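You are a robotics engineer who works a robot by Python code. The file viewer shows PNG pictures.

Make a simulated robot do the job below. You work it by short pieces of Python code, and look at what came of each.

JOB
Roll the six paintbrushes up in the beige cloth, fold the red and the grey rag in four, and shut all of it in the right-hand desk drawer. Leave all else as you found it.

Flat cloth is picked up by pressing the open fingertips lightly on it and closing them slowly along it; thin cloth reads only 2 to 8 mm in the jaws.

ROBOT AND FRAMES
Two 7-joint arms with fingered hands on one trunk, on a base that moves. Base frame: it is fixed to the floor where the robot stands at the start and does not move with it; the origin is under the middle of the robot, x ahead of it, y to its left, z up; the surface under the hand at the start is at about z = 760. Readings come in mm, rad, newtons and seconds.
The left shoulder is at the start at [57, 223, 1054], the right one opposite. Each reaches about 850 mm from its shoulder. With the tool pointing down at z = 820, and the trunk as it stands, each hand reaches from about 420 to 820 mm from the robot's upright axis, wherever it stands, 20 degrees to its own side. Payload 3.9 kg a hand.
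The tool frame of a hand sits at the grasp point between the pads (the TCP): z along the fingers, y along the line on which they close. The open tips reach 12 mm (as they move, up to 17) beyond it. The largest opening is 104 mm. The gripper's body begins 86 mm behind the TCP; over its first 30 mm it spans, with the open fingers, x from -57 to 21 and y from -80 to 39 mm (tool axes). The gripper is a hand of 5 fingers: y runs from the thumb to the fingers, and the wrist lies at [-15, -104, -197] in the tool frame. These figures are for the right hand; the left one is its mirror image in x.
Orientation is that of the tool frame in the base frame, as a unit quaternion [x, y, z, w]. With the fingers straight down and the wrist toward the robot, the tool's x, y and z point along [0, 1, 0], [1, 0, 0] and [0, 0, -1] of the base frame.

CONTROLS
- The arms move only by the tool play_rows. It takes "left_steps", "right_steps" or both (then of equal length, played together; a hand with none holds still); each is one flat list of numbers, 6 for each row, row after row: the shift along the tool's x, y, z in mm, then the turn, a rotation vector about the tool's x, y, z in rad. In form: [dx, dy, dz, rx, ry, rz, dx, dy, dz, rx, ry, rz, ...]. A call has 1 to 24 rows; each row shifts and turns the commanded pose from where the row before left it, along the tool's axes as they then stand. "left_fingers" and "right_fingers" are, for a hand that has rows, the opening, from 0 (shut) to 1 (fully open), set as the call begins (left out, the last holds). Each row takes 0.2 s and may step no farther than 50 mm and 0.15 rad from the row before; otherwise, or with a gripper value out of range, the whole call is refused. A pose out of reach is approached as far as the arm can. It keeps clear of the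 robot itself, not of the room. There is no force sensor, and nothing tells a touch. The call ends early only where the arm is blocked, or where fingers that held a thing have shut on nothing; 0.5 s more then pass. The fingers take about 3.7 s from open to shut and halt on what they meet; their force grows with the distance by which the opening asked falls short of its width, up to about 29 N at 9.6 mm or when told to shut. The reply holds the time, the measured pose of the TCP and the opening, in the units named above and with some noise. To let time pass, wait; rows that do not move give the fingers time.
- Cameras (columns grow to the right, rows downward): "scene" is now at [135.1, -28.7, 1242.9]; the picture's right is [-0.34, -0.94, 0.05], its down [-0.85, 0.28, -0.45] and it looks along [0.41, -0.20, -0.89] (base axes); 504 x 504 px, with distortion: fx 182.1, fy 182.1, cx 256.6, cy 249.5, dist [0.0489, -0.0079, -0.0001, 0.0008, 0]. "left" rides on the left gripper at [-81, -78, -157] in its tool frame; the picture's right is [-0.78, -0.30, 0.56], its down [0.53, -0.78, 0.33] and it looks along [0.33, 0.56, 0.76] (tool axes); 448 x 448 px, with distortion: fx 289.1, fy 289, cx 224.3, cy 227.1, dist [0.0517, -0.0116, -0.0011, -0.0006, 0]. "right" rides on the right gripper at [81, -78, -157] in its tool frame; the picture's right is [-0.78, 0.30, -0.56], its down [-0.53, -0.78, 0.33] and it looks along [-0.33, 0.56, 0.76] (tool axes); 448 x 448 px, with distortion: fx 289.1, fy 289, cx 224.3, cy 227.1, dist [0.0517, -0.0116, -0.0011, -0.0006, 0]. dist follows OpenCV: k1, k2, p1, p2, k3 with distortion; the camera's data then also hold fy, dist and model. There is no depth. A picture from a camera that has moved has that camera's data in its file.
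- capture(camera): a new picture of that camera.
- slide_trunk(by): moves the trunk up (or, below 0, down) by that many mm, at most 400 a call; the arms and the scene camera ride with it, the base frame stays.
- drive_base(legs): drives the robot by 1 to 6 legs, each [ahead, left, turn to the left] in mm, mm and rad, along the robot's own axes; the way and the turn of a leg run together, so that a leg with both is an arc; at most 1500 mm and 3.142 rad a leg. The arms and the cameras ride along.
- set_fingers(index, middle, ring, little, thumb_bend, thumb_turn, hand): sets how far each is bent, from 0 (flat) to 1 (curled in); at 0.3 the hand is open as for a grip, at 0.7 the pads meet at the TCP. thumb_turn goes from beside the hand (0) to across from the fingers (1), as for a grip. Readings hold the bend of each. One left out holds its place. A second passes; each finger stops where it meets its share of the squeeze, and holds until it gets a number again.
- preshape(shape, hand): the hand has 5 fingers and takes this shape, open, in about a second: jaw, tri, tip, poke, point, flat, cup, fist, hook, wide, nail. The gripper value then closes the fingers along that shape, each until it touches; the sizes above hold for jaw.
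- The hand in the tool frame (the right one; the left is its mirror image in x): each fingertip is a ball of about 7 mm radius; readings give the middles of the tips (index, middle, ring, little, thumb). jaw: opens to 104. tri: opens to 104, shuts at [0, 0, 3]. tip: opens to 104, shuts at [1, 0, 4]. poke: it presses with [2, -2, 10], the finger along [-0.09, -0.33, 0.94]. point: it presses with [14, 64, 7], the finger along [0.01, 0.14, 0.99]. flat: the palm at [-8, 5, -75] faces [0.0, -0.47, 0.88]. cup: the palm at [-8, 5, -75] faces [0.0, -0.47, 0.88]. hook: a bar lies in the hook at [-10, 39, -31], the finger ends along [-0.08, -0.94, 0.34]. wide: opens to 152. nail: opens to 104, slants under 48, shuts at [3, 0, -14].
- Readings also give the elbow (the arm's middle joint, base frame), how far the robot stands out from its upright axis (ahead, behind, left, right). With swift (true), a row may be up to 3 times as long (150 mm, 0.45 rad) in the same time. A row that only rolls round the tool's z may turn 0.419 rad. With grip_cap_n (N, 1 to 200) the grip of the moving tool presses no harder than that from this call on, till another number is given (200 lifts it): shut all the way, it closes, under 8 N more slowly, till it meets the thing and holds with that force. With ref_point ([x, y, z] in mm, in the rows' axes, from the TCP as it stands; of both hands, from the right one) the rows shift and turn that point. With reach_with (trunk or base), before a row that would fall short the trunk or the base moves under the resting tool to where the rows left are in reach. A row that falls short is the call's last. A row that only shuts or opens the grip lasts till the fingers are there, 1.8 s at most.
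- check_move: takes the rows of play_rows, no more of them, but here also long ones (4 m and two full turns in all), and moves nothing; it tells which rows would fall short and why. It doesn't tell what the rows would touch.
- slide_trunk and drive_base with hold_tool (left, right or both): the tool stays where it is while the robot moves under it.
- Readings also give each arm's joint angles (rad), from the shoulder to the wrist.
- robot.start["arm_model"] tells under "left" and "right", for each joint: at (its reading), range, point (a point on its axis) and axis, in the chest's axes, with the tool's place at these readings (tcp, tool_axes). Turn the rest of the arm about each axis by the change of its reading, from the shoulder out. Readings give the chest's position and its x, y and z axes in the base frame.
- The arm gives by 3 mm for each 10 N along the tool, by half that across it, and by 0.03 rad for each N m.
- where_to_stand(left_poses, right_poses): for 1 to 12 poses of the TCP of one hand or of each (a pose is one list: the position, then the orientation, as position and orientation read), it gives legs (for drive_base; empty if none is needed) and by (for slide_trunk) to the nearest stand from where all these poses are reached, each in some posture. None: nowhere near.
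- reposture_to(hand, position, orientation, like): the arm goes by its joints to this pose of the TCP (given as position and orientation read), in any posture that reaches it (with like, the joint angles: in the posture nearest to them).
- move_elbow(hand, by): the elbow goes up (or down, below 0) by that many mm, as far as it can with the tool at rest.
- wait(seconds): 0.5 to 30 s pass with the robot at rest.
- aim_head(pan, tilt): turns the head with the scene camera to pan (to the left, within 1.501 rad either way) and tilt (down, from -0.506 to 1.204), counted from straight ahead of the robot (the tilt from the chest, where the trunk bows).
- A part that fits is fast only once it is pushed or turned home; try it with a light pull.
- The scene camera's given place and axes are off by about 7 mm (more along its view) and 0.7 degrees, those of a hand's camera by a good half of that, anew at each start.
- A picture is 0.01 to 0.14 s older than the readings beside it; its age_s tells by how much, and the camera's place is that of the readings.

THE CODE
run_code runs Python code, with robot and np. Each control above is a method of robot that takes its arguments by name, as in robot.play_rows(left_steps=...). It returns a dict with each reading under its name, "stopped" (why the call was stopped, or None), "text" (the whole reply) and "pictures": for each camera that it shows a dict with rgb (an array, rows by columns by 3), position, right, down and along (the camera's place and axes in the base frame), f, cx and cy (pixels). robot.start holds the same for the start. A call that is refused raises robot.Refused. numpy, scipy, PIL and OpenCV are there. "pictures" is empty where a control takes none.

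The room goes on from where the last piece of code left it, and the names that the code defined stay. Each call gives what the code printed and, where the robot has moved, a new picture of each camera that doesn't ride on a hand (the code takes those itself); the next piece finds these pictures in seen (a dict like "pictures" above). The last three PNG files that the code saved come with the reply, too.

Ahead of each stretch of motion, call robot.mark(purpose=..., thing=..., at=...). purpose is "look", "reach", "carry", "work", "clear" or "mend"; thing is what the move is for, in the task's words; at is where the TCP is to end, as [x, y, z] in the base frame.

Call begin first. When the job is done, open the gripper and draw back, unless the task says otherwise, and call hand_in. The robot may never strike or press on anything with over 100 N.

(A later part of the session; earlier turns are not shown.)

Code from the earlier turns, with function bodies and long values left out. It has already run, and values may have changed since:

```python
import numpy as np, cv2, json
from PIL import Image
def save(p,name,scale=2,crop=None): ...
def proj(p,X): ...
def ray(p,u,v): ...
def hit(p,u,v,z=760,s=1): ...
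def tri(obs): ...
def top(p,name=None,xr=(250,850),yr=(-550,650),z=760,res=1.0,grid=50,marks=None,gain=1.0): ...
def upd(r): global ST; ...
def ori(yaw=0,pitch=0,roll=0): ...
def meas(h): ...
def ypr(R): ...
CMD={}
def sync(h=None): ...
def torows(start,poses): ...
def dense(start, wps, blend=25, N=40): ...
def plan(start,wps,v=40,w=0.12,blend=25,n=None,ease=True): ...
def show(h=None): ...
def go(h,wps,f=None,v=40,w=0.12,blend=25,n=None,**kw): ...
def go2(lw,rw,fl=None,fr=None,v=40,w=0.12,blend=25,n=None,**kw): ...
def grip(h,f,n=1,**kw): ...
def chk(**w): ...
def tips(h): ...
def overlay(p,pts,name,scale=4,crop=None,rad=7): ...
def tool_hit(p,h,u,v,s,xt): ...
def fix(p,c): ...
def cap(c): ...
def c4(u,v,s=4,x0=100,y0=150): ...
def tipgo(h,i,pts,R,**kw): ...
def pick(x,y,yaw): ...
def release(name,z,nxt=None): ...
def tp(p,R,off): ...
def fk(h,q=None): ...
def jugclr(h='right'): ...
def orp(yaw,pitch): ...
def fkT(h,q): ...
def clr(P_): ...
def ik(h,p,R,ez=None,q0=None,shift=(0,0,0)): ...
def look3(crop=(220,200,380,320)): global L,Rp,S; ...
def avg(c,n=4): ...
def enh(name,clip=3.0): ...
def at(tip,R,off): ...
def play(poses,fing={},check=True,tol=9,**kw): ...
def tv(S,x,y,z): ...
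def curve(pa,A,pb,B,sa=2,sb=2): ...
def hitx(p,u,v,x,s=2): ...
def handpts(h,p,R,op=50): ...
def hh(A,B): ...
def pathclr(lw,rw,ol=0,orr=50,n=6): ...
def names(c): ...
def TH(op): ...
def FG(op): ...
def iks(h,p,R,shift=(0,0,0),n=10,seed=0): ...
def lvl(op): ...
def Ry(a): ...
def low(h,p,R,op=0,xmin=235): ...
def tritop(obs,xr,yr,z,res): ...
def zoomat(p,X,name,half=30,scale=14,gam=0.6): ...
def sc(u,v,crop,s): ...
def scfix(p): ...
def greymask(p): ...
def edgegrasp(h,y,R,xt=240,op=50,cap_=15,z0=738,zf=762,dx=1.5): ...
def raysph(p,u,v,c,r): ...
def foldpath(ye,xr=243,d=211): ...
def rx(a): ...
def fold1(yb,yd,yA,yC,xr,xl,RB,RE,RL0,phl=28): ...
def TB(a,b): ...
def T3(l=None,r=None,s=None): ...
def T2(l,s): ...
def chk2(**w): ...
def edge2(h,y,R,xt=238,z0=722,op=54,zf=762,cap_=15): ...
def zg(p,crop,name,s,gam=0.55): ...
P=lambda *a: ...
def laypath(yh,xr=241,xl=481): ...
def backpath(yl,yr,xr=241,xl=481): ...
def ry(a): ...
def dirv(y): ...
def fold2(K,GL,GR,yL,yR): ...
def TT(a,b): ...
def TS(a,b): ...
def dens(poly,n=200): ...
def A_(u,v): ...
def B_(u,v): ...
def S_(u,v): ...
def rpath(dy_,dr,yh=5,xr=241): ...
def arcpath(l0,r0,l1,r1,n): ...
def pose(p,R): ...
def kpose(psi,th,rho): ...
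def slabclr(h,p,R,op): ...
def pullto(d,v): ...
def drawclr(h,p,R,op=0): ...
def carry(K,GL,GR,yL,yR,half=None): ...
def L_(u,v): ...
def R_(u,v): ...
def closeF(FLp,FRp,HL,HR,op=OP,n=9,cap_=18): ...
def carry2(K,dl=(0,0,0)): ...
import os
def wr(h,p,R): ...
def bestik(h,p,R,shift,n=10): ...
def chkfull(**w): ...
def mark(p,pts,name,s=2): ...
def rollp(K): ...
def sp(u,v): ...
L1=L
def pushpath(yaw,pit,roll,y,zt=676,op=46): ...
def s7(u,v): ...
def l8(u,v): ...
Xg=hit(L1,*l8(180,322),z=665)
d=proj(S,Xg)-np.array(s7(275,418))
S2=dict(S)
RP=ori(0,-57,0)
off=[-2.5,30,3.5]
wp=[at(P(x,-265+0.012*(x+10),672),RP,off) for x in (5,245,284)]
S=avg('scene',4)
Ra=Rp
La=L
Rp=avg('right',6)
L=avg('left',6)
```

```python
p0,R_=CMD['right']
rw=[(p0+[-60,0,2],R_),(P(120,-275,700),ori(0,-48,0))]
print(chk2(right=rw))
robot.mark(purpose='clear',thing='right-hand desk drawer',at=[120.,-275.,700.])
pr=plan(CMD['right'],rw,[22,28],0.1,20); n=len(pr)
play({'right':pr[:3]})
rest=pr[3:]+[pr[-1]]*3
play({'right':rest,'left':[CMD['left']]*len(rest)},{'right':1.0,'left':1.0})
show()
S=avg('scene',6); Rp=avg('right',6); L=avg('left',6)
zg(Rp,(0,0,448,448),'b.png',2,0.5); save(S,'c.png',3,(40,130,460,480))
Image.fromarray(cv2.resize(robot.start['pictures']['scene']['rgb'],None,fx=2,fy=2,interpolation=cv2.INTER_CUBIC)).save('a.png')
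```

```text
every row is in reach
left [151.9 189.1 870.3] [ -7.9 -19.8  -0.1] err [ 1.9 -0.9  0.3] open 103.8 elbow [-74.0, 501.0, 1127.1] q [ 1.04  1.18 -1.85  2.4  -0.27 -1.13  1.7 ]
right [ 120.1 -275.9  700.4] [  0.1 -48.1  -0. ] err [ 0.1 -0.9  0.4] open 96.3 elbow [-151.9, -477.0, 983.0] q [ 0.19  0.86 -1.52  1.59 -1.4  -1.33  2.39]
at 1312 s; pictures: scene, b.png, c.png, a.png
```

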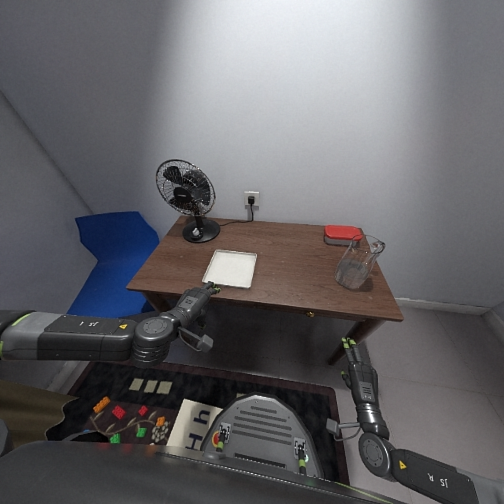

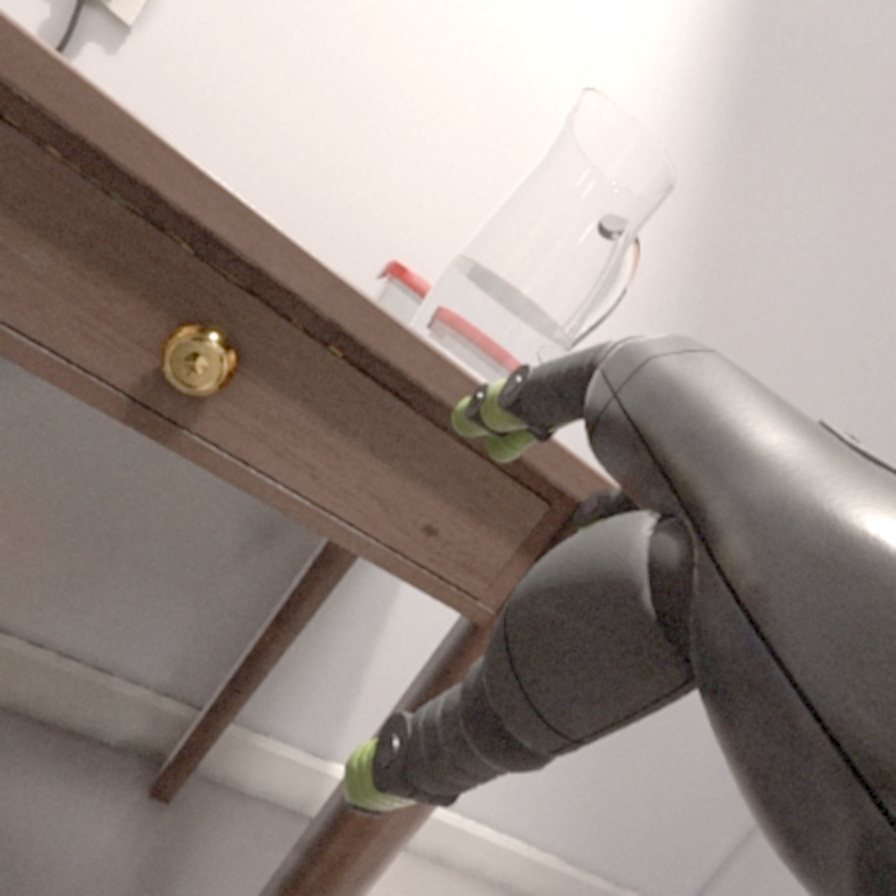

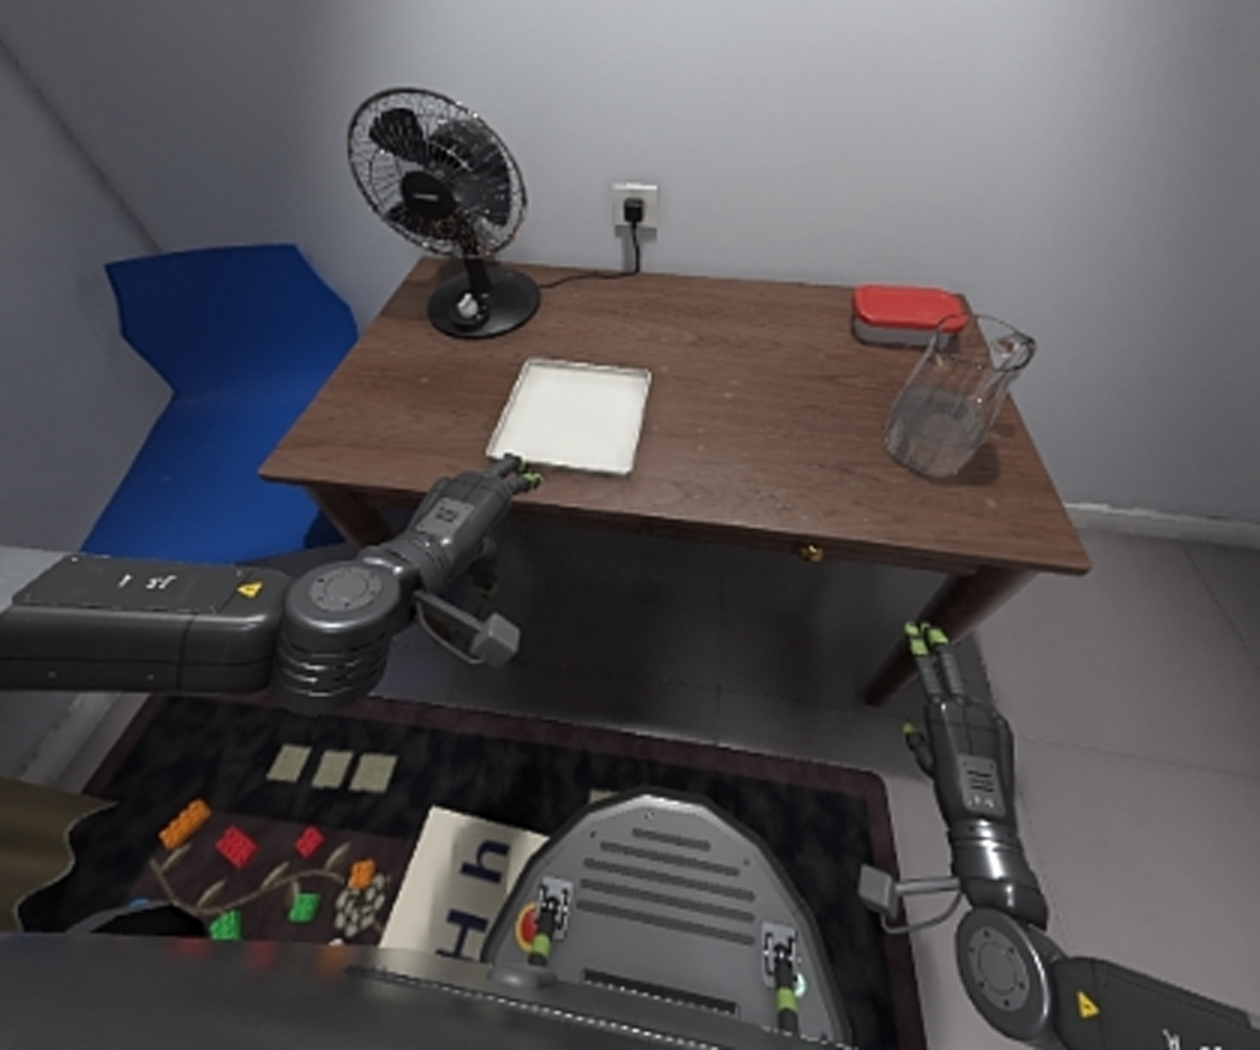

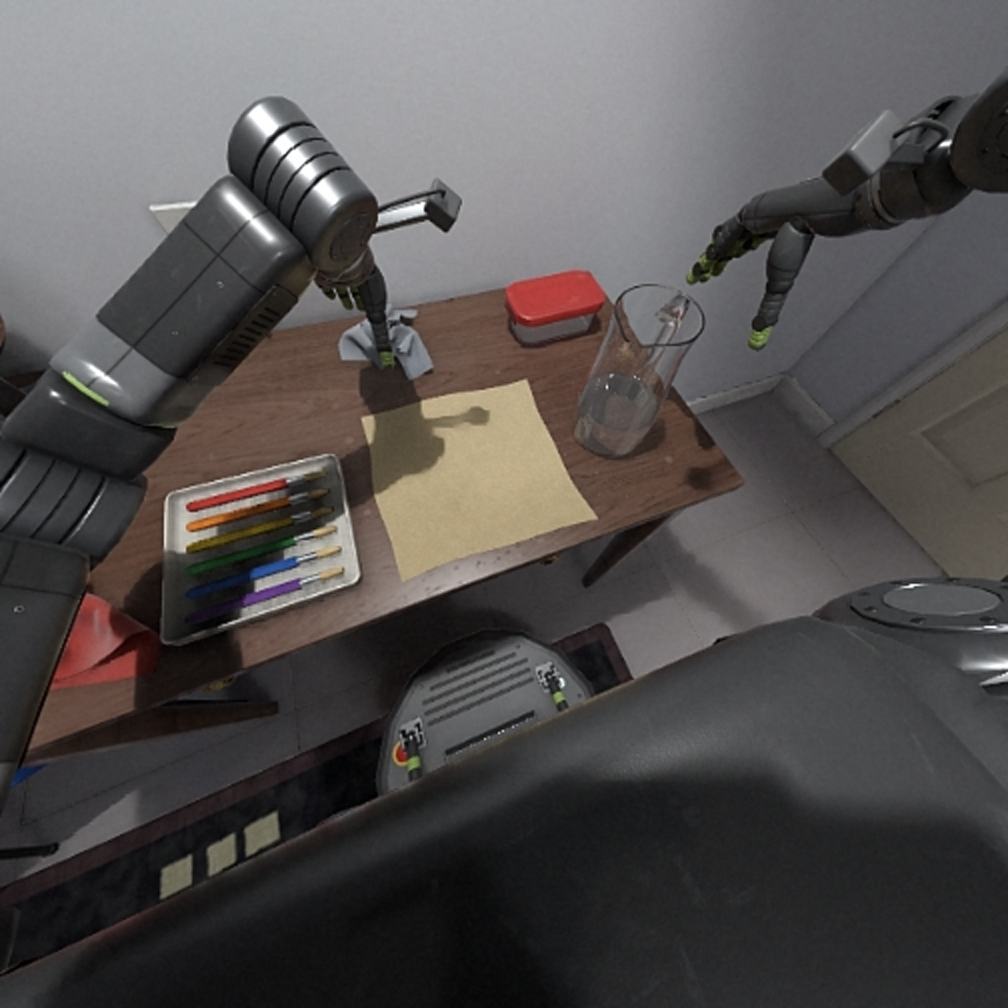

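```python
P0=robot.start['pictures']['scene']
P0=dict(P0)
for k in ('fy','dist','model'):
    if k not in P0 and k in S: P0[k]=S[k]
top(P0,'t0.png',(220,820),(-520,420),770,1.0,50); top(S,'t1.png',(220,820),(-520,420),770,1.0,50)
Image.fromarray(np.vstack([np.array(Image.open('t0.png')),np.array(Image.open('t1.png'))])).save('a.png'); os.remove('t0.png'); os.remove('t1.png')
```

```text
at 1312 s; pictures: a.png
```

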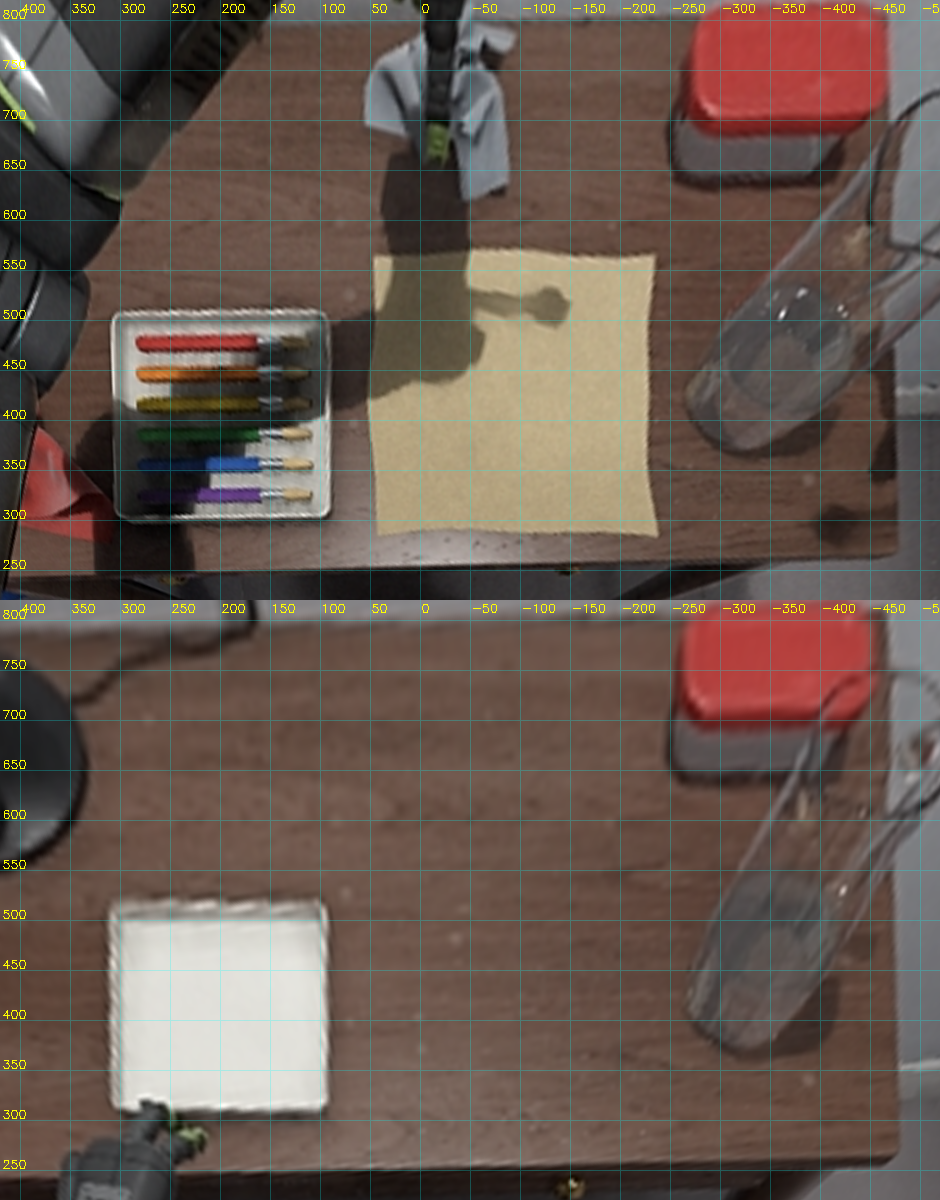

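Request:
hand_in()

```text
Handed in.
```

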